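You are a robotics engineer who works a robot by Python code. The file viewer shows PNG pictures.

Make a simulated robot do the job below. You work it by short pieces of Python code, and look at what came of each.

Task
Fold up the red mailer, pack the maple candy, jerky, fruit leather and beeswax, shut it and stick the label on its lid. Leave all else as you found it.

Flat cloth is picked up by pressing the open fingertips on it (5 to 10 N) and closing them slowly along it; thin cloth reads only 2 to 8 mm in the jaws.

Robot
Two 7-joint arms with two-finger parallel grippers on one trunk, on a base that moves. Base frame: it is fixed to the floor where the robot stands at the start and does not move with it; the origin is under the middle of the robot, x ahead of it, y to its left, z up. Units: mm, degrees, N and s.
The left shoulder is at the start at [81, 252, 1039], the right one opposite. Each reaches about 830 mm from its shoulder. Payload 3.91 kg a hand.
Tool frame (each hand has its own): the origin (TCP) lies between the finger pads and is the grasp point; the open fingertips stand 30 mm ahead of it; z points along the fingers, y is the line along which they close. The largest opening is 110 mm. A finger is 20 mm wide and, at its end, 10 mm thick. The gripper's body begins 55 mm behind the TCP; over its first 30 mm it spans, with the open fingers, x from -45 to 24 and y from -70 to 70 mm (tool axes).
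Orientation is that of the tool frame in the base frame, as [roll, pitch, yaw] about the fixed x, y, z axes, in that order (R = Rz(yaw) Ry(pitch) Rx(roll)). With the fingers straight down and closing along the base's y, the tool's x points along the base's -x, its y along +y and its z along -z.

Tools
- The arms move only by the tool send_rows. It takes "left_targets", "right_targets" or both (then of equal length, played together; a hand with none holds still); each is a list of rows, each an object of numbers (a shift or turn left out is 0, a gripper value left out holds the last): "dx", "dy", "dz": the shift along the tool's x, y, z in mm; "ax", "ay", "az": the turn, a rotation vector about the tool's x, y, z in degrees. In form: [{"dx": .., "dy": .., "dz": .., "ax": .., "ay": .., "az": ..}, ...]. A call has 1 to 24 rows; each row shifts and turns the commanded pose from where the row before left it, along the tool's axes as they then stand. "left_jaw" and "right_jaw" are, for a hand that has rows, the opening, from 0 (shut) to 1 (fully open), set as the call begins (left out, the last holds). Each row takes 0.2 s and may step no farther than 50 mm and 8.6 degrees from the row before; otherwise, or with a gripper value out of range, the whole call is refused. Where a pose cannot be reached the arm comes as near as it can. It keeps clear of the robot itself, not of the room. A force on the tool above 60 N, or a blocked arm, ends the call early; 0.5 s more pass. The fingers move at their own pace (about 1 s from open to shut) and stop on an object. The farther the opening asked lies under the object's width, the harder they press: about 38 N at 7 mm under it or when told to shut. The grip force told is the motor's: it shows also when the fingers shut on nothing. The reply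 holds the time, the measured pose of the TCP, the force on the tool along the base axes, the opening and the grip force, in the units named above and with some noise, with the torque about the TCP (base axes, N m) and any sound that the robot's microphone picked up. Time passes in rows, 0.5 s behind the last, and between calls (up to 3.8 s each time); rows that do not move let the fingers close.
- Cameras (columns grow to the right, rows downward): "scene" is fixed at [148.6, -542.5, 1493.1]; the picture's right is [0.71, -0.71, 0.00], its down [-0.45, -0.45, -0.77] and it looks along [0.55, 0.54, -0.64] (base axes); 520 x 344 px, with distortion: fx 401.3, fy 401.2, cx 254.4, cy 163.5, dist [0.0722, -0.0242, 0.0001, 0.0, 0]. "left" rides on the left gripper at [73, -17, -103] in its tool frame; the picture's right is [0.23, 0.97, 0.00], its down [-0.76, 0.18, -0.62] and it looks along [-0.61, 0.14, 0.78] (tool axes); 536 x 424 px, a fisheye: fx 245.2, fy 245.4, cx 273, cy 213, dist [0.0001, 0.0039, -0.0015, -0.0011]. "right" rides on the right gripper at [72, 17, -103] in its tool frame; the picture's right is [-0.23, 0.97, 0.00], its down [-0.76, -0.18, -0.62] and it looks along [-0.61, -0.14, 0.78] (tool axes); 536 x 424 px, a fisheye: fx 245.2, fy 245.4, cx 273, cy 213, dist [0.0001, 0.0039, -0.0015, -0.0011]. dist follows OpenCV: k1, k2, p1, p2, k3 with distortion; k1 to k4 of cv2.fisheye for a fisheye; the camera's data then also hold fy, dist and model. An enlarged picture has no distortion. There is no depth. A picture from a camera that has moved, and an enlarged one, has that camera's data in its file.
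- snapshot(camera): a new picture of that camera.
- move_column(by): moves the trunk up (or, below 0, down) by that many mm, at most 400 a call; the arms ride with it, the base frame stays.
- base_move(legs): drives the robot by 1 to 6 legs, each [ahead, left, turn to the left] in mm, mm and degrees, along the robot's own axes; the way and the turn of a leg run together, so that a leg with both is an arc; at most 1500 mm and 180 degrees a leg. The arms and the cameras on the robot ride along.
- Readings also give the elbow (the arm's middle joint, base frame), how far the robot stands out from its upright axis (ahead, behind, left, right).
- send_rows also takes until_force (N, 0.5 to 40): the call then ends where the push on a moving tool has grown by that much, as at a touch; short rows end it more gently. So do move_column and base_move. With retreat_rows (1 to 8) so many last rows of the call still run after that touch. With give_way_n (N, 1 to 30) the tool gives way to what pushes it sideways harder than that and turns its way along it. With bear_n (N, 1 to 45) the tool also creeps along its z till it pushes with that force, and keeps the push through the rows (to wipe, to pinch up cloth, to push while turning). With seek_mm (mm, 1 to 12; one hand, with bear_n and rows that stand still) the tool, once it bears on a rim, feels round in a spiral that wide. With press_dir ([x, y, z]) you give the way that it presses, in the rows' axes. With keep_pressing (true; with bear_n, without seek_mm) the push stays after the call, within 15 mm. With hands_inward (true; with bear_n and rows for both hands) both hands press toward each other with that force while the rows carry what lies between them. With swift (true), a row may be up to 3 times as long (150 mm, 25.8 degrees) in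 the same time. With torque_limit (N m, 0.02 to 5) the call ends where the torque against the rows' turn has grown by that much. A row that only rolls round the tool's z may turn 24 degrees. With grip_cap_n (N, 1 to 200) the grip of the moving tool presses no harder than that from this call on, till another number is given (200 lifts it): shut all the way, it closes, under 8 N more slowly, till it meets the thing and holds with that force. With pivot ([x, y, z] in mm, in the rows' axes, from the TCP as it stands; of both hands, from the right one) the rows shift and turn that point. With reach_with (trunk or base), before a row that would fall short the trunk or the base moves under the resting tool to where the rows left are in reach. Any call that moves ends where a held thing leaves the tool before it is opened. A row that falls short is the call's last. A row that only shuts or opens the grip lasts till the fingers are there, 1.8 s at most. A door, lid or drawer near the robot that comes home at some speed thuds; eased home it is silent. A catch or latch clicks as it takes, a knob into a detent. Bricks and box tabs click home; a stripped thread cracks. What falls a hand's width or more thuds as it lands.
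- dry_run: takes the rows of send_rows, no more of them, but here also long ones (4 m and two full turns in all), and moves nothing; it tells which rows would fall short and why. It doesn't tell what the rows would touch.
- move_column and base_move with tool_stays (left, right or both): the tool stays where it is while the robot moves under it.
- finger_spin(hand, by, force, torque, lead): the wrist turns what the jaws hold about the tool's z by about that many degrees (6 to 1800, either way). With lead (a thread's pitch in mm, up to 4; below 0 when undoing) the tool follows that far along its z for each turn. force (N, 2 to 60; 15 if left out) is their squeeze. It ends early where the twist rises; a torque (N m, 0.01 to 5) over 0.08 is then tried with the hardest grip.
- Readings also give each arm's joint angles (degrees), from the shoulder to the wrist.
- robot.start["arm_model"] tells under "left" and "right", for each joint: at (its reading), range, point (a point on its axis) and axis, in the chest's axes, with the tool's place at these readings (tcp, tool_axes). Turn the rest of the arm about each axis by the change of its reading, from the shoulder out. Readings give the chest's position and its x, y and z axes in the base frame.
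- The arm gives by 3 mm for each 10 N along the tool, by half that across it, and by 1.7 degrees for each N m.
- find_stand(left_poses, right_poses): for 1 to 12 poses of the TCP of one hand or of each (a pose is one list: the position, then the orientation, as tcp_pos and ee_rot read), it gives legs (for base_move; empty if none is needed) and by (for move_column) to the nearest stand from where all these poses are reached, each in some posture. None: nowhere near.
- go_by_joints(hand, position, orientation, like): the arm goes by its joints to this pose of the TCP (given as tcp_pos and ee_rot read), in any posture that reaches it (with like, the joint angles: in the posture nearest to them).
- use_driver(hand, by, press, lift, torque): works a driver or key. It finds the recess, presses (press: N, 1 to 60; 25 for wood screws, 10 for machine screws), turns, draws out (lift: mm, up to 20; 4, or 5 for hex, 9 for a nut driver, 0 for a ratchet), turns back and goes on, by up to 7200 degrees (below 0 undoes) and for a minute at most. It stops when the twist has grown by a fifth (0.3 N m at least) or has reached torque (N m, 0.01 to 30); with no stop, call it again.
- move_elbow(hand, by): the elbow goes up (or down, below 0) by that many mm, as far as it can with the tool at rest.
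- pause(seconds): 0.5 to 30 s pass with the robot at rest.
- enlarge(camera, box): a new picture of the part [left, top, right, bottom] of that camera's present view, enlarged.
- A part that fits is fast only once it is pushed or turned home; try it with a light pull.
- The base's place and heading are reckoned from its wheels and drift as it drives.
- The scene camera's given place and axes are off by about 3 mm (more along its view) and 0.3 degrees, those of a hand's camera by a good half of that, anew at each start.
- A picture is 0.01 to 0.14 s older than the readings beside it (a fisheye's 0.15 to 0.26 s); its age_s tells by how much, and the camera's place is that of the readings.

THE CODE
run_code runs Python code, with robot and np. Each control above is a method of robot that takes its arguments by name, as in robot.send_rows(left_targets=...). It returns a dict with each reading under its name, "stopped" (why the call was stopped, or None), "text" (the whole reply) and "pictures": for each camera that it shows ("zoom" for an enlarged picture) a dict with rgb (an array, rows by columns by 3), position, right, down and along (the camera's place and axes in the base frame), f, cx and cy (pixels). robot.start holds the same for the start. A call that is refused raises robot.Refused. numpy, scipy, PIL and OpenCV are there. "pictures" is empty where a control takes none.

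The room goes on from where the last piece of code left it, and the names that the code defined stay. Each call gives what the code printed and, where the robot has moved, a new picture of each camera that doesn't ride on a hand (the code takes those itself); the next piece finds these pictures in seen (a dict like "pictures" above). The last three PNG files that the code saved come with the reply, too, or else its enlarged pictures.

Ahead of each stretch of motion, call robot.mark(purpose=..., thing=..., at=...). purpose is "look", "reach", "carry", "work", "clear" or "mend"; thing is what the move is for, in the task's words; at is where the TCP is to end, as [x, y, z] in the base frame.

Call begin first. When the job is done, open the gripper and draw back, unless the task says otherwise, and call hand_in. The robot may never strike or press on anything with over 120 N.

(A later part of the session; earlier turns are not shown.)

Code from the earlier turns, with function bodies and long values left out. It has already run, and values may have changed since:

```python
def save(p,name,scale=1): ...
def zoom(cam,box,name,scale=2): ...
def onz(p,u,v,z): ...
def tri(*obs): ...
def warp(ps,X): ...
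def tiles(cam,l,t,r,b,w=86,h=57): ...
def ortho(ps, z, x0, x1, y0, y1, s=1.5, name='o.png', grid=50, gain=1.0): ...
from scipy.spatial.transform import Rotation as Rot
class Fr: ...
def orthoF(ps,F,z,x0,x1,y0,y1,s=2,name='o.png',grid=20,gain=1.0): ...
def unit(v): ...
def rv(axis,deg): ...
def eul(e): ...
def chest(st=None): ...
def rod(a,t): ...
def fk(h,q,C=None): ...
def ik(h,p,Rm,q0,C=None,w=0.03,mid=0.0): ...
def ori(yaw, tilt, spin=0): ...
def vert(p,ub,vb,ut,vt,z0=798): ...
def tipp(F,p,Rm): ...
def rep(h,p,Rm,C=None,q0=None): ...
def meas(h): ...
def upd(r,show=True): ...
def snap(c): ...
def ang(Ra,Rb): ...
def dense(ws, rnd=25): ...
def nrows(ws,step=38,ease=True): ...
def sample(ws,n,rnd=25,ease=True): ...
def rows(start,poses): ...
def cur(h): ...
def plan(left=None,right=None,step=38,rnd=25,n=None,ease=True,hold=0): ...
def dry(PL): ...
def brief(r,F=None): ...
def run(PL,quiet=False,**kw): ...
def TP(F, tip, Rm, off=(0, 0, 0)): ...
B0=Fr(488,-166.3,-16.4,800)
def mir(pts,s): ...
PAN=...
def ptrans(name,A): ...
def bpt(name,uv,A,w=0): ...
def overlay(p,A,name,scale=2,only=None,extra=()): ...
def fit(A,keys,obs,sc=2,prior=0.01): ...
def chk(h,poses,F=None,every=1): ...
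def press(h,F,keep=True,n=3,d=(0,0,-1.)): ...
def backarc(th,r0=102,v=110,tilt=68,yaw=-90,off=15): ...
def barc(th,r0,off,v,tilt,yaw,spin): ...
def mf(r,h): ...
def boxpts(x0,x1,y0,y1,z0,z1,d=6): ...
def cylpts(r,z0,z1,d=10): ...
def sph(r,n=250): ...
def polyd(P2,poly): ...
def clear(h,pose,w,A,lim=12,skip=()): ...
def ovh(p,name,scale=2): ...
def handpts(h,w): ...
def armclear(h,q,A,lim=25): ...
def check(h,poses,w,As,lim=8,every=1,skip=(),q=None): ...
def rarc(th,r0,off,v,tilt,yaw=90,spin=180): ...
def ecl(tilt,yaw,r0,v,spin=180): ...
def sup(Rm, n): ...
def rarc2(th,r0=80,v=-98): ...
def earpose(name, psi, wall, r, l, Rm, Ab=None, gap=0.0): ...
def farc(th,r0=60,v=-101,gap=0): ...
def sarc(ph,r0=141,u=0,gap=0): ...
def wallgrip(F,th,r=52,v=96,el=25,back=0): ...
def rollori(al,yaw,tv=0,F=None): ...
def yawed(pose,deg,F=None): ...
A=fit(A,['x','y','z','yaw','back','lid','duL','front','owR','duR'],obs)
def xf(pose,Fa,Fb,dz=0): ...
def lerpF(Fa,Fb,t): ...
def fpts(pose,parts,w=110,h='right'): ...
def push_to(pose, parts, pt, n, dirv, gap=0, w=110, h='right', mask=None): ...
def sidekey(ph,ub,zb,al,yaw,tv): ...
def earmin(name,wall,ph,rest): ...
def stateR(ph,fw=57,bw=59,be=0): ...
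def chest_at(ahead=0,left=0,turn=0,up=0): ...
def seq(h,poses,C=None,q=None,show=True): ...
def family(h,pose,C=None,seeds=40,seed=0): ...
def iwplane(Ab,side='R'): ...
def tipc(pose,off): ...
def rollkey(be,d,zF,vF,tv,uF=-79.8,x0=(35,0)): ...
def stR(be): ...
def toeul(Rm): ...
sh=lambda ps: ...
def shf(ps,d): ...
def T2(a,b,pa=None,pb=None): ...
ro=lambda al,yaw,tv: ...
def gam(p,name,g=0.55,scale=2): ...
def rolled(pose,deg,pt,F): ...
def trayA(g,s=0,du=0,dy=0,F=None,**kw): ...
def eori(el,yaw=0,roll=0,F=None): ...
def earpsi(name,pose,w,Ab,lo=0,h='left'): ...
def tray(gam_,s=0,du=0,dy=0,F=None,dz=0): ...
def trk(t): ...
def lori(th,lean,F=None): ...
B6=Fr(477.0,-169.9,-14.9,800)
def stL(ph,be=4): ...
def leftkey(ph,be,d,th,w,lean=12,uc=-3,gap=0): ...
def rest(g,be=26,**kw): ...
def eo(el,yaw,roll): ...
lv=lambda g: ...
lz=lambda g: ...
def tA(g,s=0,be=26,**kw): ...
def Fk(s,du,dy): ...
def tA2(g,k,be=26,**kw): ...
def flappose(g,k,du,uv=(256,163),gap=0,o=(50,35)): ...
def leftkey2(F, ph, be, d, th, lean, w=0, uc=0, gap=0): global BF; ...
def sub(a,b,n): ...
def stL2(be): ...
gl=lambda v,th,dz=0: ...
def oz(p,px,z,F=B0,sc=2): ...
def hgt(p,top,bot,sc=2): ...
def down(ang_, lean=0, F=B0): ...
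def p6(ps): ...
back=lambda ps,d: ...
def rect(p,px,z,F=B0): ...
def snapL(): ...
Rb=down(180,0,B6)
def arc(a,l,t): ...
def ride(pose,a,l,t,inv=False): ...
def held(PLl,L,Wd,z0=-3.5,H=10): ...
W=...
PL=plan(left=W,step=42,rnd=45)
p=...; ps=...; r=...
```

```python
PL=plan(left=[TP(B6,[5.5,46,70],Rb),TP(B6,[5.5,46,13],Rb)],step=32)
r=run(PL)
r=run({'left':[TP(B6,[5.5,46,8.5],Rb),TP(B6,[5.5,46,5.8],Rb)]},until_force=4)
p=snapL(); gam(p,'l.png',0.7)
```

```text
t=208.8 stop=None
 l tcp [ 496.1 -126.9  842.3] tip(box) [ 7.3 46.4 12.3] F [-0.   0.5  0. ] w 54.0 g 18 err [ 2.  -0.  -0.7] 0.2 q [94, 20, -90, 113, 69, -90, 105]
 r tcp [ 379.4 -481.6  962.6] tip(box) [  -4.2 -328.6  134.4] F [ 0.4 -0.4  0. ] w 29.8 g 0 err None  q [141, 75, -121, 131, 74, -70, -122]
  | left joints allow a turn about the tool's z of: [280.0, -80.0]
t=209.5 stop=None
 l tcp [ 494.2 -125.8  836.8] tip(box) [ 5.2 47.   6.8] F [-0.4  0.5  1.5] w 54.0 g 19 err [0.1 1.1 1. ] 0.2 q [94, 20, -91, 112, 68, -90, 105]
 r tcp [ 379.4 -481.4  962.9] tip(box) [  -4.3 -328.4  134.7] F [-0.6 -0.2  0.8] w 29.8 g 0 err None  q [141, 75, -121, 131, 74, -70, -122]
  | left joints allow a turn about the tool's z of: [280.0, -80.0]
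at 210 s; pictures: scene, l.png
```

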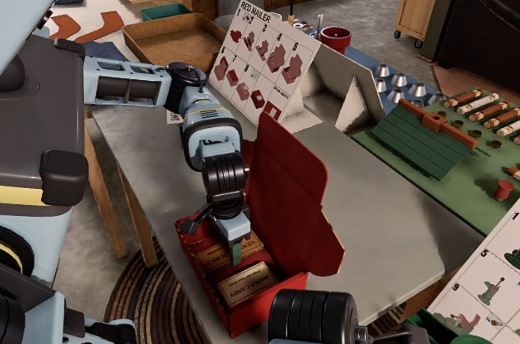

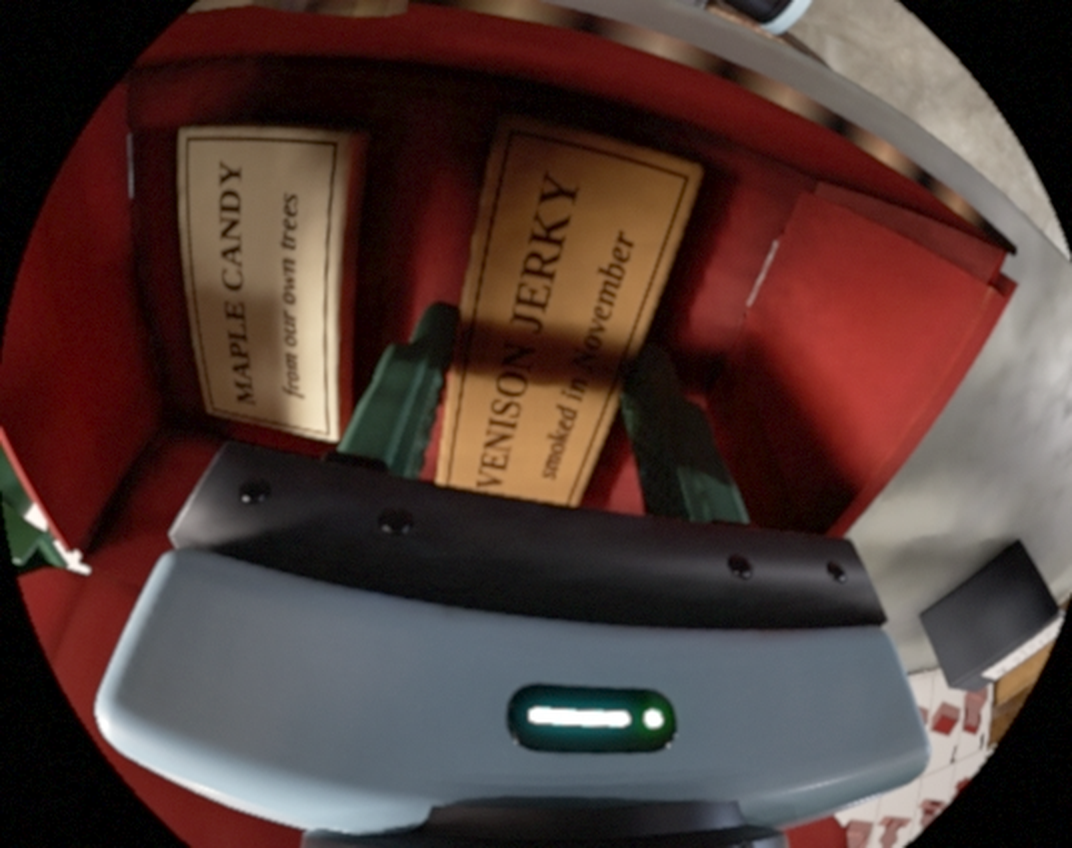

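```python
aL=-111.6
W=[TP(B6,[3,46,110],Rb),TP(B6,[-12,150,122],down(-170,0,B6)),TP(B6,[20,230,122],down(-155,0,B6)),TP(B6,[120,420,120],down(-125,0,B6)),TP(B0,[190,640,110],down(aL)),TP(B0,[196,664,70],down(aL)),TP(B0,[196,664,22],down(aL))]
PL=plan(left=W,step=46,rnd=35); print(len(PL['left']))
check('left',PL['left'],70,A,lim=18,every=1); r=dry(PL)
print([oz(ps,x,800) for x in []])
pq=snap('scene')
print('card base',oz(pq,(418,160),800),oz(pq,(556,255),800))
```

```text
20
l 0 [ 5. 46. 32.] q [100, 19, -94, 114, 74, -88, 108]  fin+-spL 16; fin+-iwL 14; arm-duL 13
l 1 [ 4. 46. 77.] q [109, 19, -94, 116, 82, -87, 110]  
l 2 [  1.  61. 108.] q [115, 22, -95, 120, 87, -86, 112]  
l 3 [ -5. 101. 116.] q [117, 29, -96, 127, 89, -85, 116]  
l 4 [ -8. 145. 121.] q [119, 37, -97, 133, 89, -85, 119]  
l 5 [  3. 187. 122.] q [119, 46, -97, 136, 89, -85, 120]  
l 6 [ 20. 228. 122.] q [118, 55, -96, 137, 89, -86, 119]  body-duL 14
l 7 [ 40. 267. 122.] q [117, 63, -95, 135, 88, -87, 116]  
l 8 [ 61. 307. 121.] q [115, 70, -93, 132, 88, -88, 113]  
l 9 [ 81. 347. 121.] q [113, 75, -91, 128, 88, -88, 109]  
l 10 [102. 386. 120.] q [111, 79, -88, 123, 88, -89, 106]  
l 11 [122. 426. 120.] q [108, 82, -86, 117, 88, -89, 103]  
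l 12 [140. 467. 118.] q [106, 84, -83, 111, 88, -88, 97]  
l 13 [158. 508. 116.] q [104, 84, -81, 103, 88, -88, 91]  
l 14 [176. 549. 114.] q [103, 84, -80, 94, 89, -88, 85]  
l 15 [194. 590. 112.] q [102, 83, -79, 85, 88, -88, 78]  
l 16 [211. 629. 107.] q [101, 80, -78, 73, 88, -88, 72]  
l 17 [221. 656.  82.] q [99, 77, -78, 64, 89, -85, 66]  
l 18 [223. 665.  40.] q [93, 75, -78, 59, 90, -79, 63]  
l 19 [223. 665.  22.] q [91, 74, -78, 58, 90, -77, 63]  
dry 20 rows: every row is in reach
[]
card base [270.4 783.2   0. ] [332.  402.3   0. ]
at 210 s; pictures: scene
```

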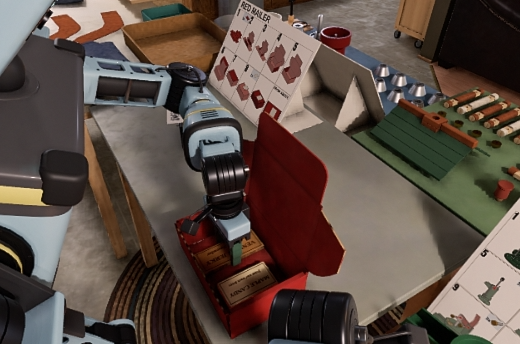

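```python
W=[TP(B6,[3,46,110],Rb),TP(B6,[-15,150,120],down(-170,0,B6)),TP(B6,[8,235,120],down(-155,0,B6)),TP(B6,[115,420,120],down(-125,0,B6)),TP(B0,[188,640,110],down(aL)),TP(B0,[195,664,70],down(aL)),TP(B0,[195,664,24],down(aL))]
PL=plan(left=W,step=46,rnd=35); r=dry(PL)
if 'every row' in r['text']:
    robot.mark(purpose='clear',thing='jerky',at=W[0][0].tolist())
    n0=3
    r=run({'left':[cur('left')]*2+PL['left'][:0]},quiet=True,left_jaw=70/110) if False else None
    robot.mark(purpose='reach',thing='fruit leather',at=TP(B0,[195,664,2.5],down(aL))[0].tolist()) if False else None
    PLa={'left':[cur('left')]*2+PL['left'][:3]}; PLb={'left':PL['left'][3:]}
    r=run(PLa,quiet=True,left_jaw=70/110)
    robot.mark(purpose='reach',thing='fruit leather',at=TP(B0,[195,664,2.5],down(aL))[0].tolist())
    r=run(PLb,quiet=True); brief(r,B0)
    p=snapL(); save(p,'l.png',2)
    ps=zoom('scene',[140,140,360,310],'zs.png')
```

```text
dry 20 rows: every row is in reach
t=215.1 stop=None
 l tcp [861.7 416.8 853.8] tip(box) [193.7 665.   23.8] F [0.1 0.8 1.2] w 70.3 g 0 err [-0.8  1.2 -0.2] 0.5 q [90, 74, -77, 58, 90, -78, 63]
 r tcp [ 379.4 -481.4  963.2] tip(box) [  -5.2 -334.9  135. ] F [-0.1 -0.3 -0.3] w 29.8 g 0 err None  q [141, 75, -121, 131, 74, -70, -122]
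  | left joints allow a turn about the tool's z of: [230.0, -110.0]
at 215 s; pictures: scene, l.png, zs.png
```

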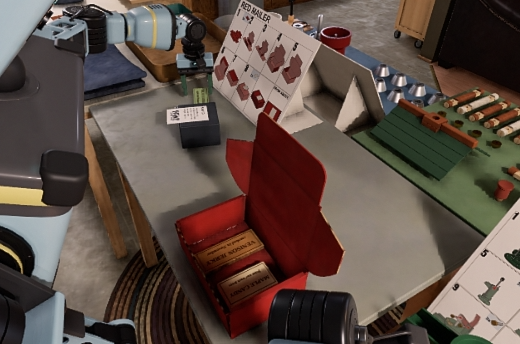

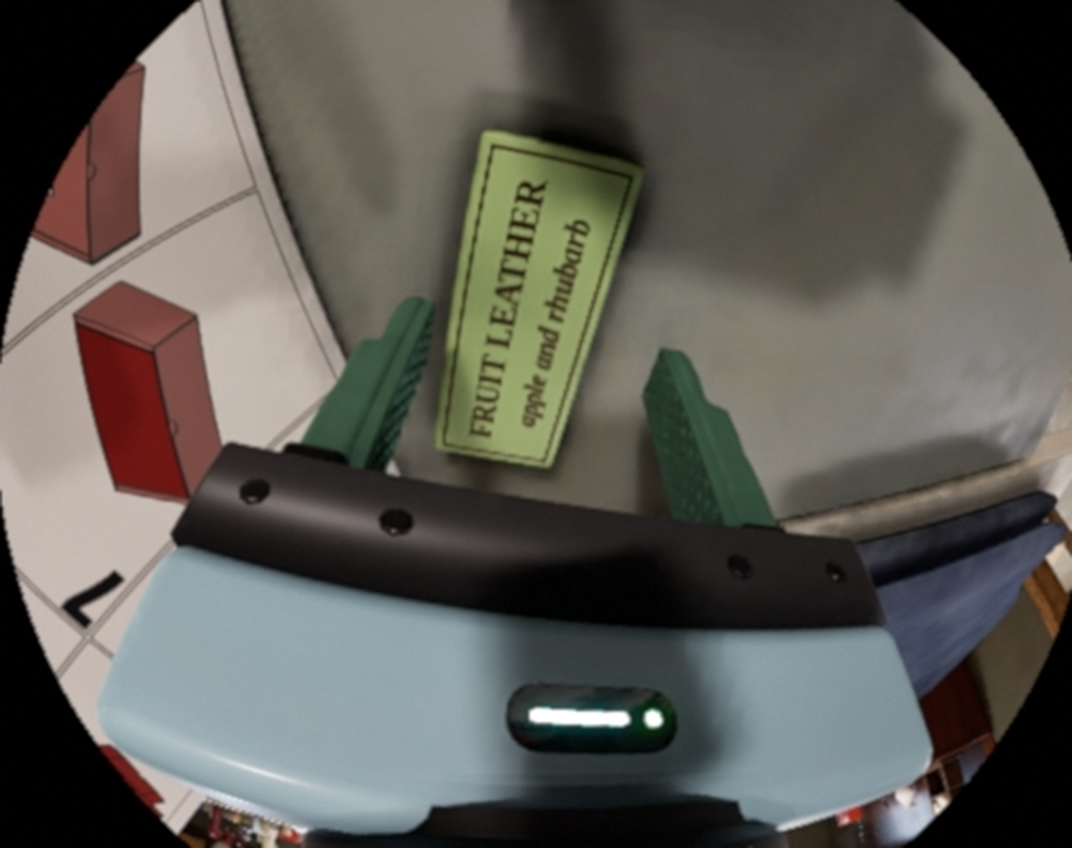

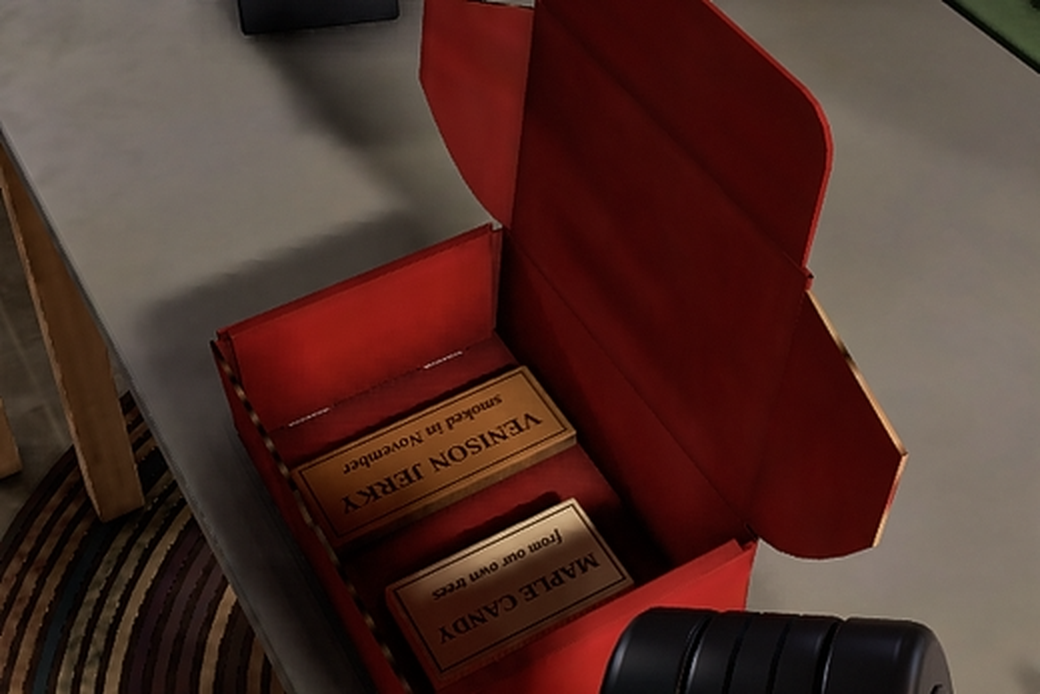

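```python
for z in (806,808,811): c,a=rect(p,[(484,129),(643,168),(551,468),(436,447)],z)
for z in (812,814): rect(ps,[(291,469),(338,549),(576,432),(525,366)],z,B6)
```

```text
z 806 c [200.5 664.3] sides [ 47.9 122.3  48.2 122. ] ang -111.1
z 808 c [200.3 663.4] sides [ 47.2 120.6  47.6 120.3] ang -111.1
z 811 c [199.9 661.9] sides [ 46.2 118.2  46.6 117.9] ang -111.1
z 812 c [ 5.  49.4] sides [ 56.  137.7  52.6 137.6] ang -179.4
z 814 c [ 4.4 47.9] sides [ 55.8 137.3  52.5 137.2] ang -179.4
at 215 s; pictures: none, as the robot has not moved
```

```python
aL=-111.2
GL=TP(B0,[200.3,662.8,2.0],down(aL))
r=run({'left':[TP(B0,[199.5,663,14],down(aL)),TP(B0,[200.3,662.8,5],down(aL)),GL]},quiet=True); brief(r,B0)
if abs(r['left_contact_force'][2])<6:
    r=run({'left':[GL]*3},quiet=True,left_jaw=0.28,grip_cap_n=20); brief(r,B0)
p=snapL(); save(p,'l.png',2)
```

```text
t=216.6 stop=None
 l tcp [866.  414.  832.3] tip(box) [198.7 663.5   2.3] F [-0.3 -0.5  0. ] w 70.3 g 0 err [-1.3  1.   0.3] 0.4 q [88, 72, -77, 55, 90, -76, 62]
 r tcp [ 379.5 -481.4  962.8] tip(box) [  -5.1 -334.9  134.6] F [-0.3 -0.3 -0.3] w 29.8 g 0 err None  q [141, 75, -121, 131, 74, -70, -122]
  | left joints allow a turn about the tool's z of: [230.0, -110.0]
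t=218.4 stop=None
 l tcp [865.  415.5 832.8] tip(box) [197.3 664.7   2.8] F [-0.1 -0.6 -0.3] w 49.6 g 18 err [-2.3  2.5  0.8] 0.4 q [88, 72, -77, 55, 90, -75, 62]
 r tcp [ 379.5 -481.5  962.8] tip(box) [  -5.1 -335.   134.6] F [-1.1  0.2 -0.1] w 29.8 g 0 err None  q [141, 75, -121, 131, 74, -70, -122]
  | left_mean force: [0.07, -0.11, -0.11]
  | right_mean force: [0.04, 0.11, -0.07]
  | left joints allow a turn about the tool's z of: [230.0, -110.0]
at 218 s; pictures: scene, l.png
```

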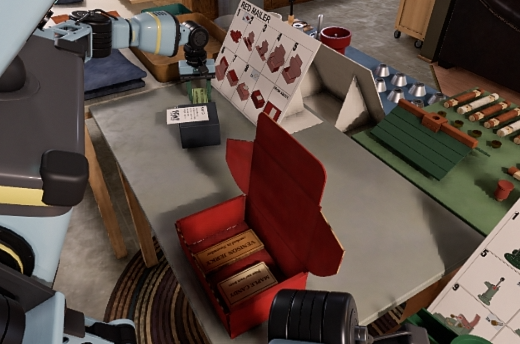

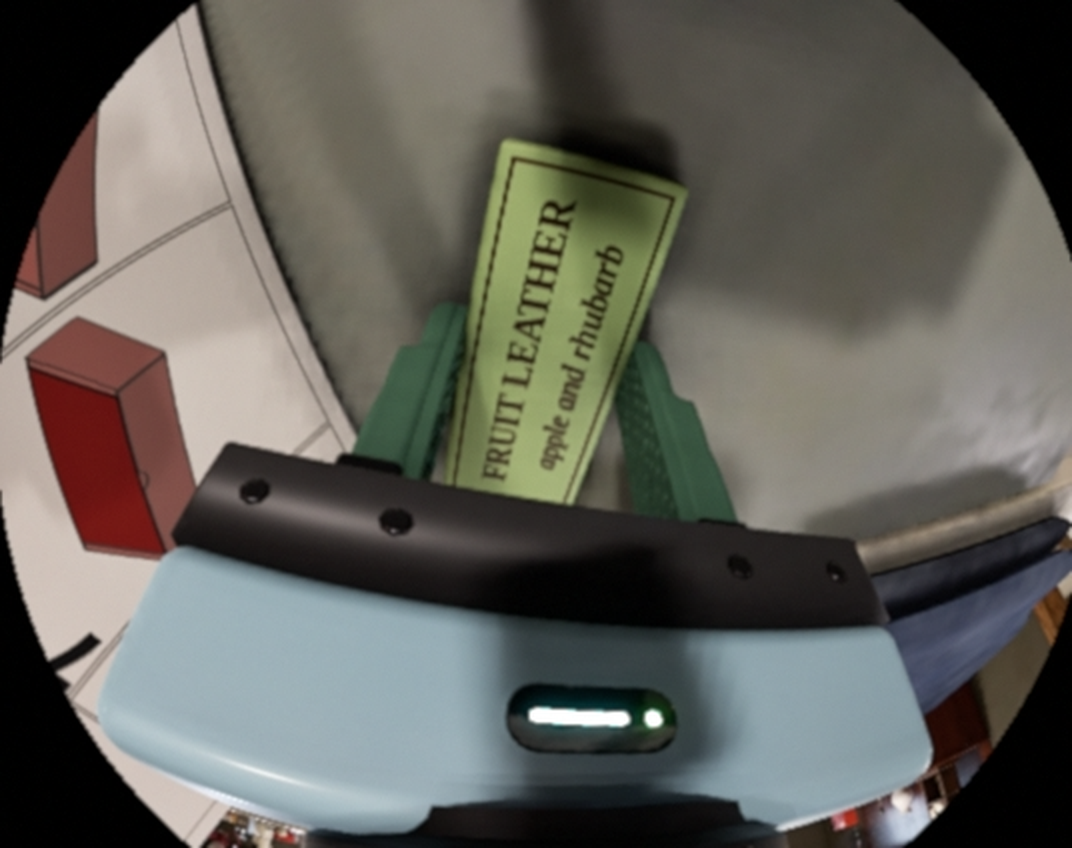

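```python
W=[TP(B0,[192,660,105],down(-112)),TP(B0,[160,560,126],down(-115)),TP(B6,[80,345,124],down(-128,0,B6)),TP(B6,[-22,188,118],down(-150,0,B6)),TP(B6,[-16,85,114],down(-174,0,B6)),TP(B6,[3,47,100],Rb),TP(B6,[5,47,60],Rb),TP(B6,[5,47,22],Rb)]
PL=plan(left=W,step=44,rnd=40); print(len(PL['left']))
check('left',PL['left'],50,A,lim=15,every=4)
held(PL['left'],122,50); r=dry(PL)
if 'every row' in r['text']:
    robot.mark(purpose='carry',thing='fruit leather',at=TP(B6,[5,47,15.5],Rb)[0].tolist())
    r=run(PL)
    p=snapL(); gam(p,'l.png',0.7)
```

```text
22
l 0 [225. 663.  27.] q [90, 73, -75, 58, 89, -78, 63]  
l 4 [190. 579. 122.] q [98, 83, -73, 87, 88, -90, 80]  
l 8 [119. 427. 125.] q [98, 82, -74, 118, 88, -91, 104]  
l 12 [ 38. 280. 122.] q [107, 65, -84, 136, 87, -92, 126]  
l 16 [-19. 138. 116.] q [117, 35, -96, 134, 88, -86, 130]  
l 20 [ 5. 47. 39.] q [110, 19, -102, 115, 80, -79, 110]  
l 21 [ 5. 47. 22.] q [108, 19, -103, 114, 77, -79, 110]  
 held 19 ['back 19', 'lid 20']
 held 20 ['back 13']
 held 21 ['base 16', 'back 12']
dry 22 rows: every row is in reach
t=223.3 stop=None
 l tcp [ 493.2 -126.4  850.1] tip(box) [ 4.4 46.2 20.1] F [-0.5 -0.3 -0.3] w 49.6 g 18 err [-0.7 -0.6 -1.9] 0.1 q [95, 20, -90, 113, 70, -91, 106]
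 r tcp [ 379.4 -481.4  962.8] tip(box) [  -4.3 -328.4  134.6] F [0.3 0.1 0. ] w 29.8 g 0 err None  q [141, 75, -121, 131, 74, -70, -122]
  | left joints allow a turn about the tool's z of: [280.0, -80.0]
at 223 s; pictures: scene, l.png
```

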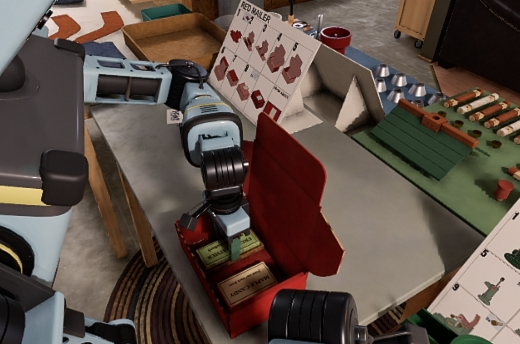

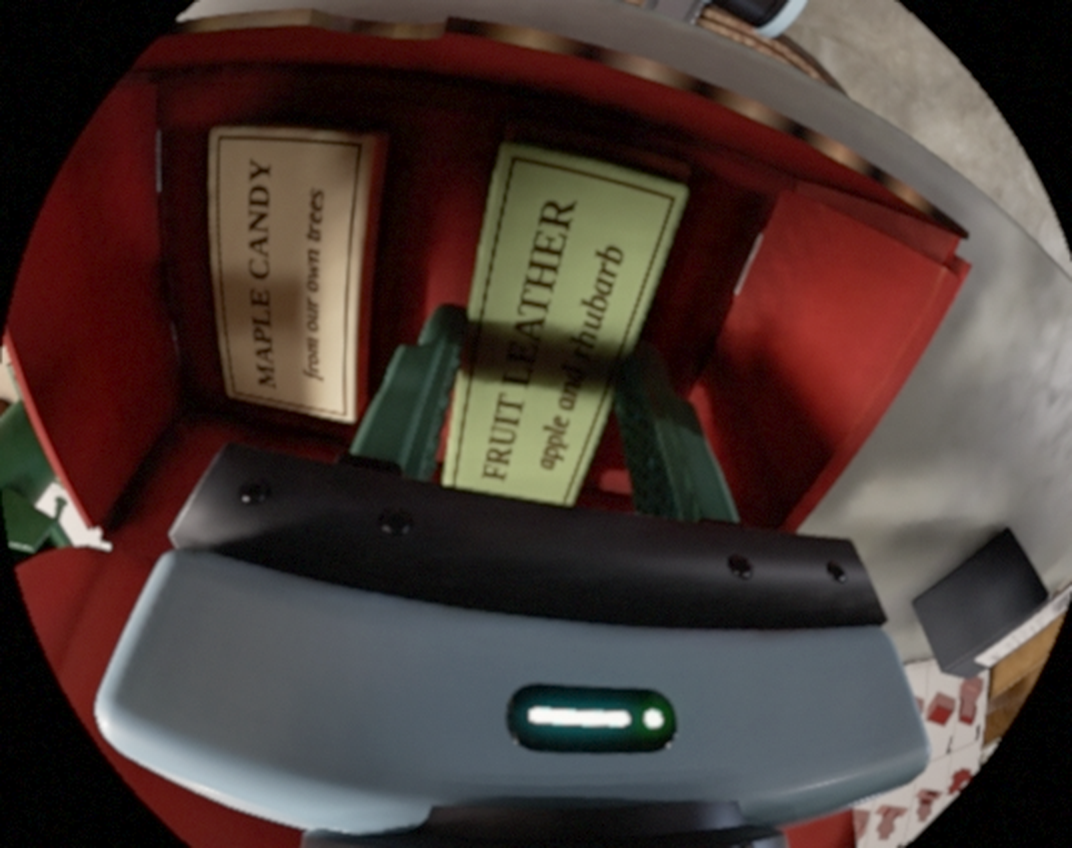

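```python
r=run({'left':[TP(B6,[5,47,19],Rb),TP(B6,[5,47,16],Rb)]},until_force=3)
aW=-138.7
W=[TP(B6,[3,47,110],Rb),TP(B6,[-15,150,120],down(-172,0,B6)),TP(B6,[8,245,120],down(-160,0,B6)),TP(B6,[130,295,115],down(-148,0,B6)),TP(B0,[255,262,100],down(aW)),TP(B0,[273,259,60],down(aW))]
PL=plan(left=W,step=44,rnd=35); print(len(PL['left']))
check('left',PL['left'],68,A,lim=20,every=1); r=dry(PL)
```

```text
t=224.0 stop=None
 l tcp [ 492.5 -125.2  845.7] tip(box) [ 3.4 47.2 15.7] F [-0.3  1.1  0.1] w 49.6 g 18 err [-1.4  0.6 -0.3] 0.1 q [95, 20, -90, 113, 70, -91, 106]
 r tcp [ 379.4 -481.4  962.8] tip(box) [  -4.3 -328.4  134.6] F [ 0.6 -0.4  0.3] w 29.8 g 0 err None  q [141, 75, -121, 131, 74, -70, -122]
  | left joints allow a turn about the tool's z of: [280.0, -80.0]
16
l 0 [ 4. 47. 41.] q [102, 20, -93, 115, 75, -88, 108]  tip+-iwL 19; fin+-feL 20; fin+-beL 19; fin+-spL 17; fin+-iwL 14
l 1 [ 4. 47. 81.] q [109, 20, -94, 117, 83, -87, 110]  tip+-iwL 19
l 2 [  0.  63. 108.] q [115, 22, -95, 120, 87, -86, 112]  
l 3 [ -6. 100. 115.] q [117, 28, -96, 127, 89, -85, 115]  
l 4 [-11. 140. 119.] q [119, 36, -97, 133, 89, -84, 117]  
l 5 [ -8. 180. 120.] q [119, 44, -97, 137, 89, -85, 118]  
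l 6 [  3. 220. 120.] q [118, 53, -97, 139, 88, -86, 116]  
l 7 [ 25. 250. 119.] q [117, 59, -96, 137, 88, -87, 112]  
l 8 [ 61. 267. 118.] q [116, 62, -95, 131, 88, -87, 107]  
l 9 [100. 283. 116.] q [115, 62, -93, 124, 88, -87, 103]  
l 10 [138. 290. 114.] q [114, 61, -93, 115, 88, -87, 100]  
l 11 [178. 284. 110.] q [114, 56, -92, 106, 88, -87, 97]  
l 12 [218. 274. 106.] q [113, 51, -92, 96, 88, -86, 94]  
l 13 [256. 265.  99.] q [113, 45, -92, 85, 89, -86, 91]  
l 14 [283. 259.  75.] q [110, 41, -92, 75, 88, -84, 87]  
l 15 [289. 258.  60.] q [108, 39, -92, 72, 87, -83, 86]  
dry 16 rows: every row is in reach
at 224 s; pictures: scene
```

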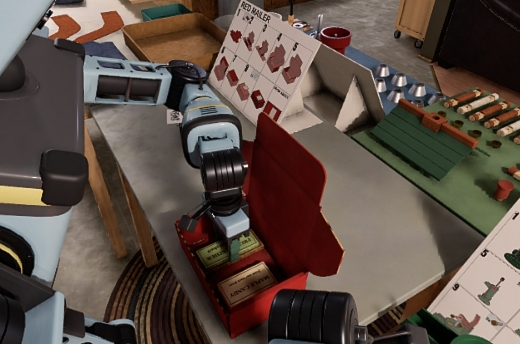

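```python
robot.mark(purpose='clear',thing='fruit leather',at=W[0][0].tolist())
r=run({'left':[cur('left')]*2+PL['left'][:3]},quiet=True,left_jaw=68/110)
robot.mark(purpose='reach',thing='beeswax',at=TP(B0,[273,259,3],down(aW))[0].tolist())
r=run({'left':PL['left'][3:]},quiet=True); brief(r,B0)
p=snapL(); save(p,'l.png',2)
ps=zoom('scene',[140,140,360,310],'zs.png')
```

```text
t=228.8 stop=None
 l tcp [824.3   5.6 892.7] tip(box) [274.  259.9  62.7] F [-0.   0.4 -0.4] w 68.2 g 0 err [1.3 0.5 2.7] 0.1 q [100, 38, -77, 72, 78, -90, 84]
 r tcp [ 379.5 -481.3  962.9] tip(box) [  -5.1 -334.8  134.7] F [-0.4  0.2  0.1] w 29.8 g 0 err None  q [140, 75, -122, 130, 74, -70, -122]
  | left joints allow a turn about the tool's z of: [250.0, -90.0]
at 229 s; pictures: scene, l.png, zs.png
```

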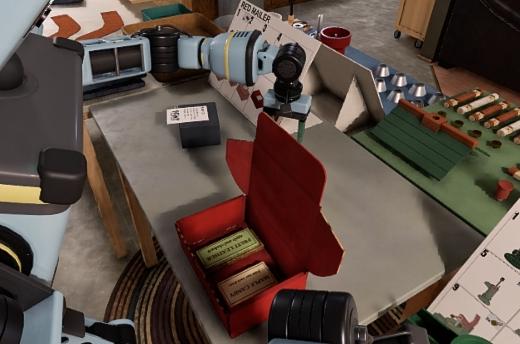

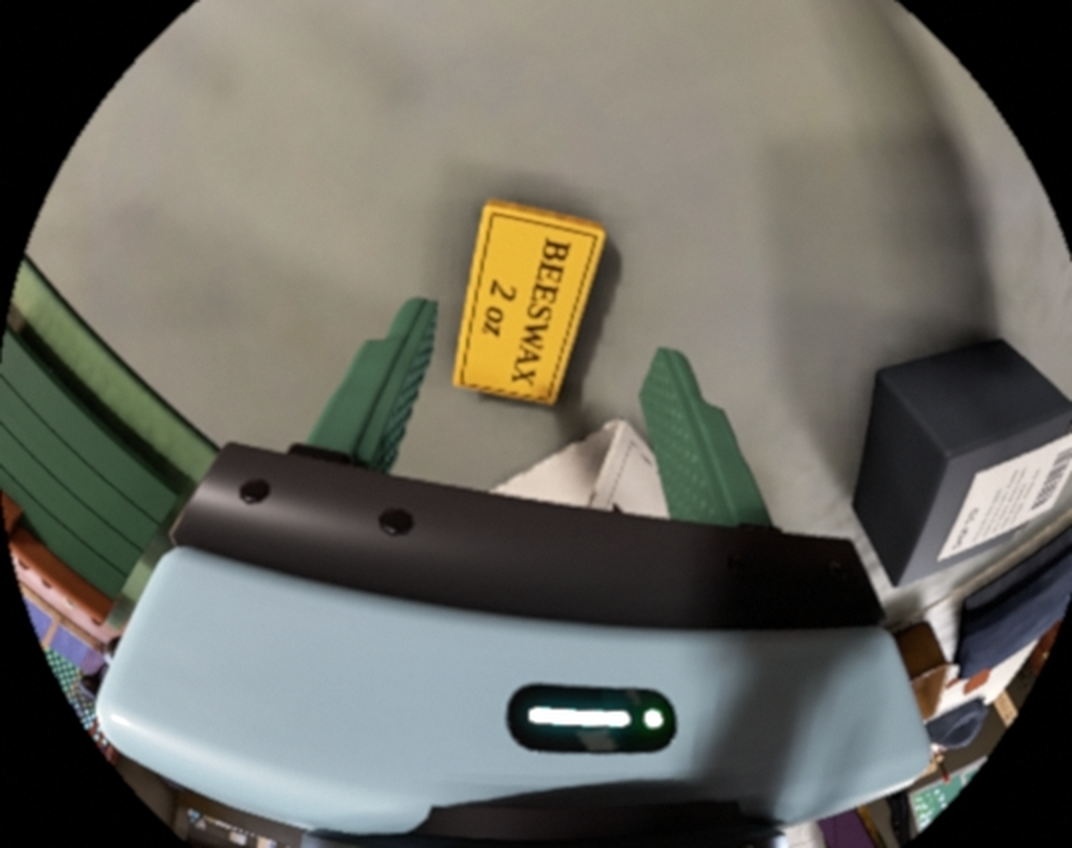

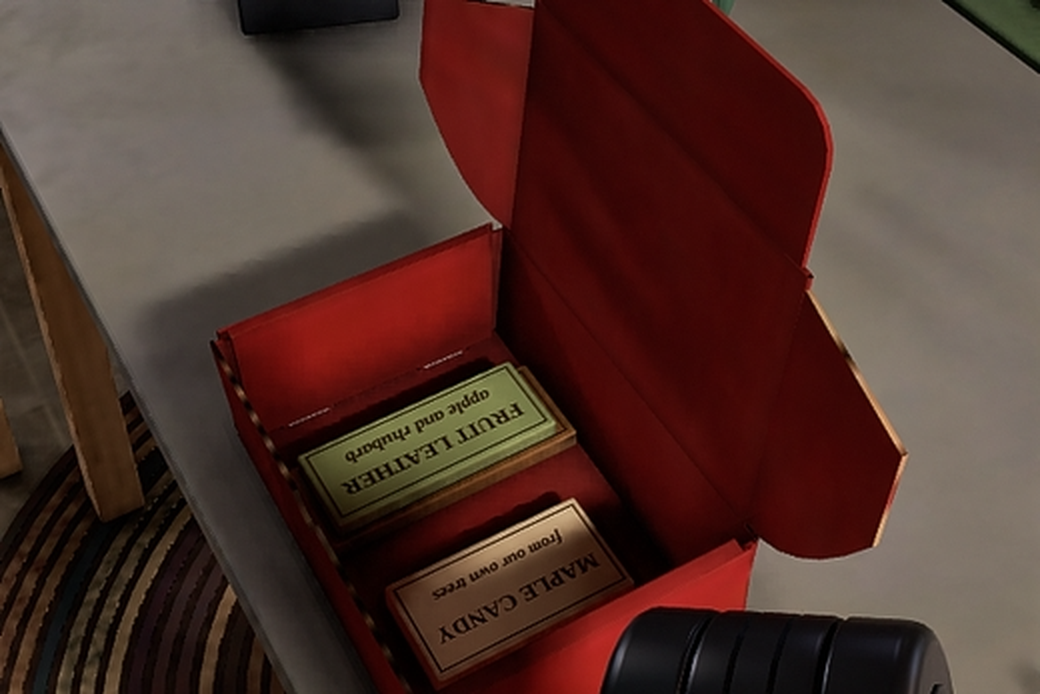

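```python
for z in (812,816,820): c,a=rect(p,[(484,203),(605,231),(555,405),(453,385)],z)
print('card corner',oz(p,(619,420),800),oz(p,(493,490),800),oz(p,(665,470),800))
print('disp bottom',oz(p,(876,370),800),oz(p,(1002,340),800),oz(p,(854,505),800))
pW=p
pz=zoom('left',[400,150,536,310],'z.png',2)
```

```text
z 812 c [287.1 265.1] sides [46.4 83.2 47.3 83. ] ang -138.2
z 816 c [285.9 263.7] sides [45.4 81.3 46.2 81.2] ang -138.2
z 820 c [284.7 262.3] sides [44.4 79.5 45.2 79.4] ang -138.2
card corner [286.4 344.5   0. ] [369.4 346.2   0. ] [282.5 390.3   0. ]
disp bottom [149.3 399.7   0. ] [ 48.4 436.1   0. ] [184.  508.7   0. ]
at 229 s; pictures: z.png
```

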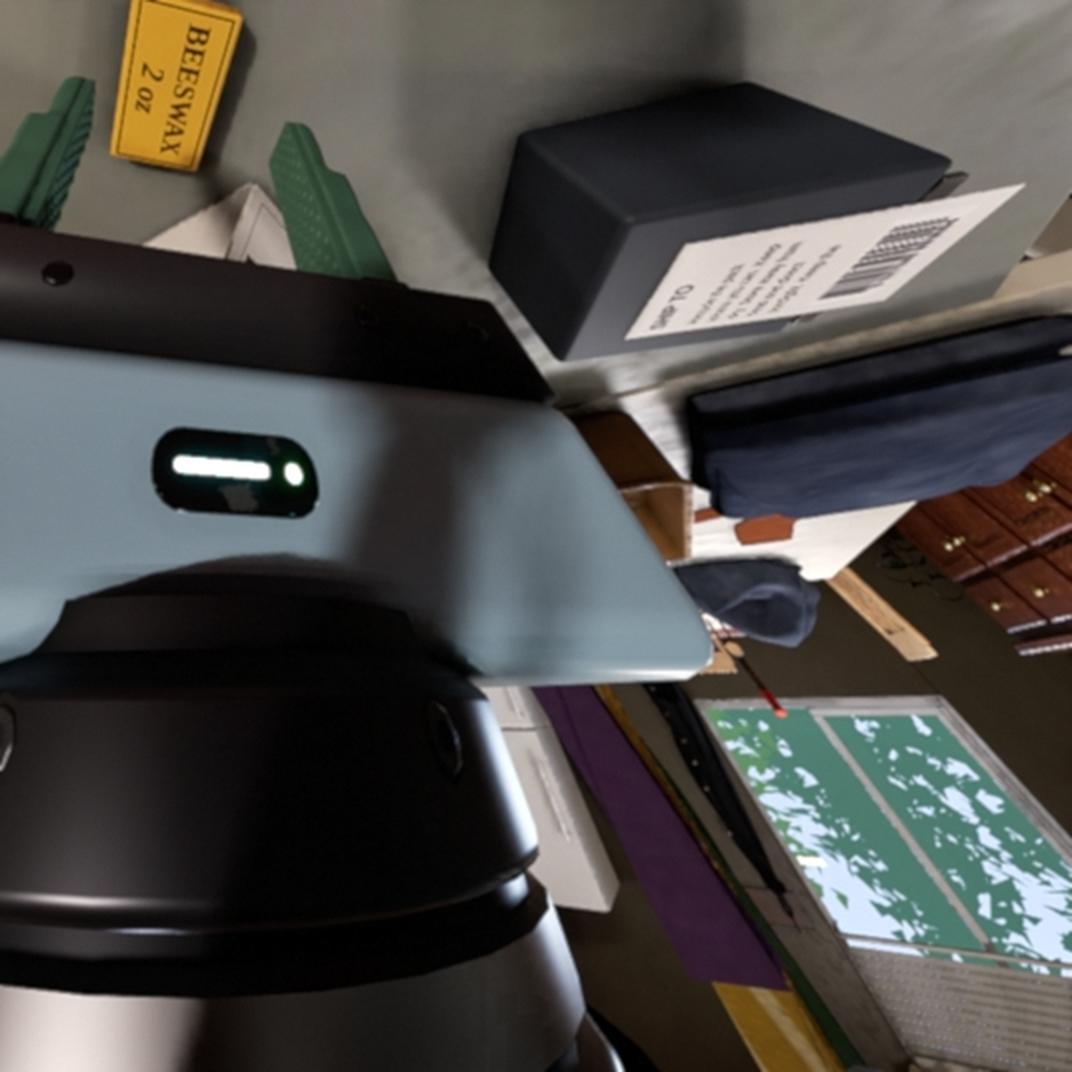

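```python
pzLab1=pz
aW=-138.2
GW=TP(B0,[285,263.5,2.0],down(aW))
r=run(plan(left=[TP(B0,[285,263.5,32],down(aW)),GW],step=20),quiet=True); brief(r,B0)
if np.linalg.norm(r['left_contact_force'])<5:
    r=run({'left':[GW]*3},quiet=True,left_jaw=0.27,grip_cap_n=20); brief(r,B0)
p=snapL(); save(p,'l.png',2)
```

```text
t=230.1 stop=None
 l tcp [835.    6.9 831.4] tip(box) [283.9 264.2   1.4] F [-1.  -0.2  0.2] w 68.2 g 0 err [-0.8  0.9 -0.6] 0.1 q [96, 35, -80, 64, 77, -83, 81]
 r tcp [ 379.5 -481.5  962.9] tip(box) [  -5.1 -335.   134.7] F [ 0.3 -0.2 -0.1] w 29.8 g 0 err None  q [141, 75, -121, 130, 74, -70, -122]
  | left joints allow a turn about the tool's z of: [250.0, -90.0]
t=231.9 stop=None
 l tcp [835.    6.8 831.4] tip(box) [284.  264.1   1.4] F [ 0.6  0.8 -0.8] w 47.3 g 17 err [-0.8  0.8 -0.6] 0.1 q [96, 35, -80, 64, 77, -83, 81]
 r tcp [ 379.5 -481.4  962.8] tip(box) [  -5.1 -334.9  134.6] F [ 0.2 -0.5  0.5] w 29.8 g 0 err None  q [141, 75, -121, 130, 74, -70, -122]
  | left_mean force: [0.05, 0.0, 0.06]
  | right_mean force: [0.07, -0.08, 0.14]
  | left joints allow a turn about the tool's z of: [250.0, -90.0]
at 232 s; pictures: scene, l.png
```

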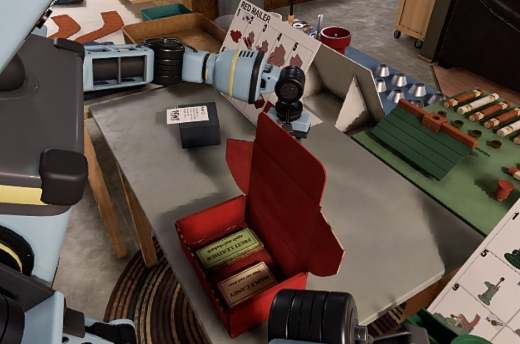

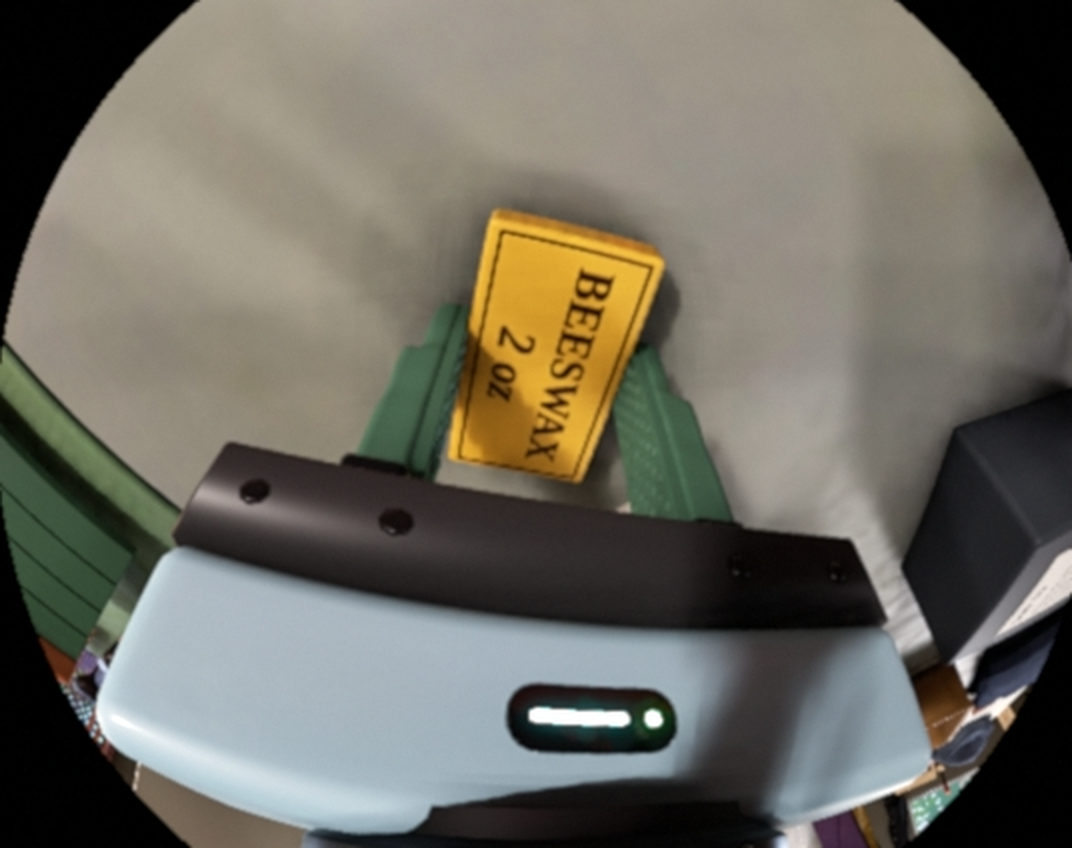

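```python
W=[TP(B0,[270,265,70],down(-140)),TP(B6,[135,295,105],down(-148,0,B6)),TP(B6,[8,250,115],down(-160,0,B6)),TP(B6,[-15,150,116],down(-174,0,B6)),TP(B6,[-8,0,112],Rb),TP(B6,[-3,-42,95],Rb),TP(B6,[-2,-42,26],Rb)]
PL=plan(left=W,step=44,rnd=35); print(len(PL['left']))
check('left',PL['left'],48,A,lim=20,every=1); held(PL['left'],82,47,-1.4,16); r=dry(PL)
for q0 in ([95,20,-90,113,70,-91,106],):
    qq=seq('left',[TP(B6,[5,47,16],Rb),TP(B6,[-2,-42,100],Rb),TP(B6,[-2,-42,19],Rb)],q=q0)
    for q in qq: print(armclear('left',q,A))
print(B6.l(fk('left',np.array([95,20,-90,113,70,-91,106.]),None)[2][3]))
```

```text
18
l 0 [296. 263.  27.] q [99, 37, -82, 68, 79, -84, 83]  tip+-WAX 5; fin+-WAX 27; tip--WAX 7; fin--WAX 28
l 1 [280. 266.  63.] q [103, 41, -84, 76, 82, -87, 85]  
l 2 [246. 272.  79.] q [106, 47, -86, 87, 84, -87, 89]  
l 3 [205. 281.  89.] q [107, 53, -88, 99, 85, -87, 94]  
l 4 [164. 289.  98.] q [109, 58, -89, 109, 86, -87, 97]  
l 5 [123. 289. 105.] q [110, 62, -89, 119, 86, -88, 100]  
l 6 [ 82. 276. 109.] q [111, 62, -90, 127, 86, -88, 104]  
l 7 [ 42. 262. 112.] q [112, 61, -91, 134, 86, -88, 109]  
l 8 [ 11. 240. 115.] q [113, 57, -92, 139, 86, -88, 113]  
l 9 [ -3. 201. 115.] q [114, 49, -94, 139, 87, -87, 116]  
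l 10 [-12. 159. 116.] q [116, 40, -95, 136, 87, -86, 116]  
l 11 [-13. 117. 115.] q [117, 31, -96, 130, 88, -85, 117]  
l 12 [-11.  74. 114.] q [118, 23, -97, 124, 89, -84, 116]  
l 13 [ -9.  31. 113.] q [118, 16, -97, 116, 90, -83, 114]  
l 14 [ -6. -11. 106.] q [118, 9, -98, 108, 90, -82, 112]  
l 15 [ -3. -38.  83.] q [115, 4, -99, 102, 88, -81, 110]  
l 16 [ -2. -42.  43.] q [110, 3, -101, 99, 83, -80, 109]  
l 17 [ -2. -42.  26.] q [107, 3, -101, 98, 81, -80, 109]  arm-tuck 15
 held 0 ['WAX 4']
dry 18 rows: every row is in reach
   l [98, 19, -94, 113, 72, -87, 107] e0 d404 elb [ 68. 348. 261.]
   l [110, 4, -92, 101, 85, -89, 109] e0 d453 elb [ 72. 258. 328.]
   l [104, 4, -99, 98, 78, -82, 108] e0 d467 elb [ 65. 255. 287.]
['arm-duL 3']
[]
[]
[ 62.87511764 352.40565672 244.91556092]
at 232 s; pictures: scene
```

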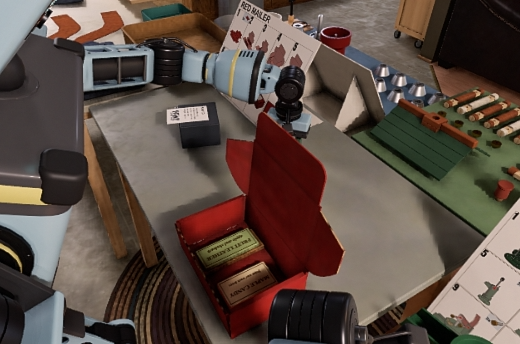

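```python
def armd(h,q,A,names=('duL','lid','tuck','duR'),C=None):
    pts=fk(h,q,C)[2]; wr,el=pts[5],pts[3]; L=np.linalg.norm(el-wr); d=unit(el-wr); out={}
    ss=np.arange(60,L+1,15); Cn=np.array([wr+d*s for s in ss])
    Rb_=Rot.from_euler('z',A['yaw'],degrees=True).as_matrix(); Xb=(Cn-np.array([A['x'],A['y'],802.5]))@Rb_
    for n in names:
        Rp,tp=ptrans(n,A); Xl=(Xb-tp)@Rp; dd=np.hypot(polyd(Xl[:,:2],PAN[n][2]),Xl[:,2]); out[n]=(int(dd.min()),int(ss[dd.argmin()]))
    return out
print('jerky',armd('left',np.array([94,20,-91,112,68,-90,105.]),A))
for tgt in ([-2,-42,19],[-12,-42,19]):
  for q0 in ([88,4,-82,98,62,-93,102],[94,4,-87,98,68,-90,104],[100,4,-93,98,74,-86,106]):
    ps_=TP(B6,tgt,Rb); q,e,ea=ik('left',ps_[0],ps_[1],np.array(q0,float),mid=0.0)
    print(tgt,q.round(0),B6.l(fk('left',q,None)[2][3]).round(0),armd('left',q,A))
```

```text
jerky {'duL': (52, 135), 'lid': (76, 75), 'tuck': (78, 75), 'duR': (228, 60)}
[-2, -42, 19] [ 89.   4. -83.  98.  64. -98. 103.] [ 40. 262. 210.] {'duL': (48, 225), 'lid': (77, 165), 'tuck': (79, 165), 'duR': (154, 60)}
[-2, -42, 19] [ 94.   4. -88.  98.  69. -93. 105.] [ 51. 262. 235.] {'duL': (51, 225), 'lid': (72, 165), 'tuck': (73, 165), 'duR': (153, 60)}
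[-2, -42, 19] [ 99.   4. -94.  98.  74. -87. 107.] [ 60. 259. 264.] {'duL': (63, 210), 'lid': (71, 165), 'tuck': (70, 165), 'duR': (153, 60)}
[-12, -42, 19] [ 88.   4. -84.  99.  64. -98. 105.] [ 39. 261. 208.] {'duL': (51, 225), 'lid': (82, 165), 'tuck': (84, 165), 'duR': (159, 60)}
[-12, -42, 19] [ 94.   4. -89.  99.  69. -93. 107.] [ 50. 260. 234.] {'duL': (53, 225), 'lid': (77, 165), 'tuck': (78, 165), 'duR': (158, 60)}
[-12, -42, 19] [ 99.   4. -94.  99.  74. -87. 109.] [ 60. 257. 262.] {'duL': (65, 225), 'lid': (75, 165), 'tuck': (74, 165), 'duR': (157, 60)}
at 232 s; pictures: none, as the robot has not moved
```

```python
W=[TP(B0,[270,265,70],down(-140)),TP(B6,[135,295,105],down(-148,0,B6)),TP(B6,[8,250,115],down(-160,0,B6)),TP(B6,[-15,150,116],down(-174,0,B6)),TP(B6,[-12,0,112],Rb),TP(B6,[-9,-42,95],Rb),TP(B6,[-9,-42,26],Rb)]
PL=plan(left=W,step=44,rnd=35); r=dry(PL)
if 'every row' in r['text']:
    robot.mark(purpose='carry',thing='beeswax',at=TP(B6,[-9,-42,19],Rb)[0].tolist())
    r=run(PL)
    p=snapL(); gam(p,'l.png',0.7)
    ps=zoom('scene',[140,100,360,310],'zs.png')
```

```text
dry 18 rows: every row is in reach
t=236.0 stop=None
 l tcp [ 455.8 -205.7  856.2] tip(box) [-11.3 -39.9  26.2] F [-0.7  0.  -0.3] w 47.3 g 18 err [-1.7  2.5  0.2] 0.2 q [96, 4, -90, 100, 72, -92, 108]
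 r tcp [ 379.5 -481.5  963. ] tip(box) [  -4.1 -328.4  134.8] F [-0.5  0.3 -1.2] w 29.8 g 0 err None  q [141, 75, -121, 131, 74, -70, -122]
  | left joints allow a turn about the tool's z of: [280.0, -80.0]
at 236 s; pictures: scene, l.png, zs.png
```

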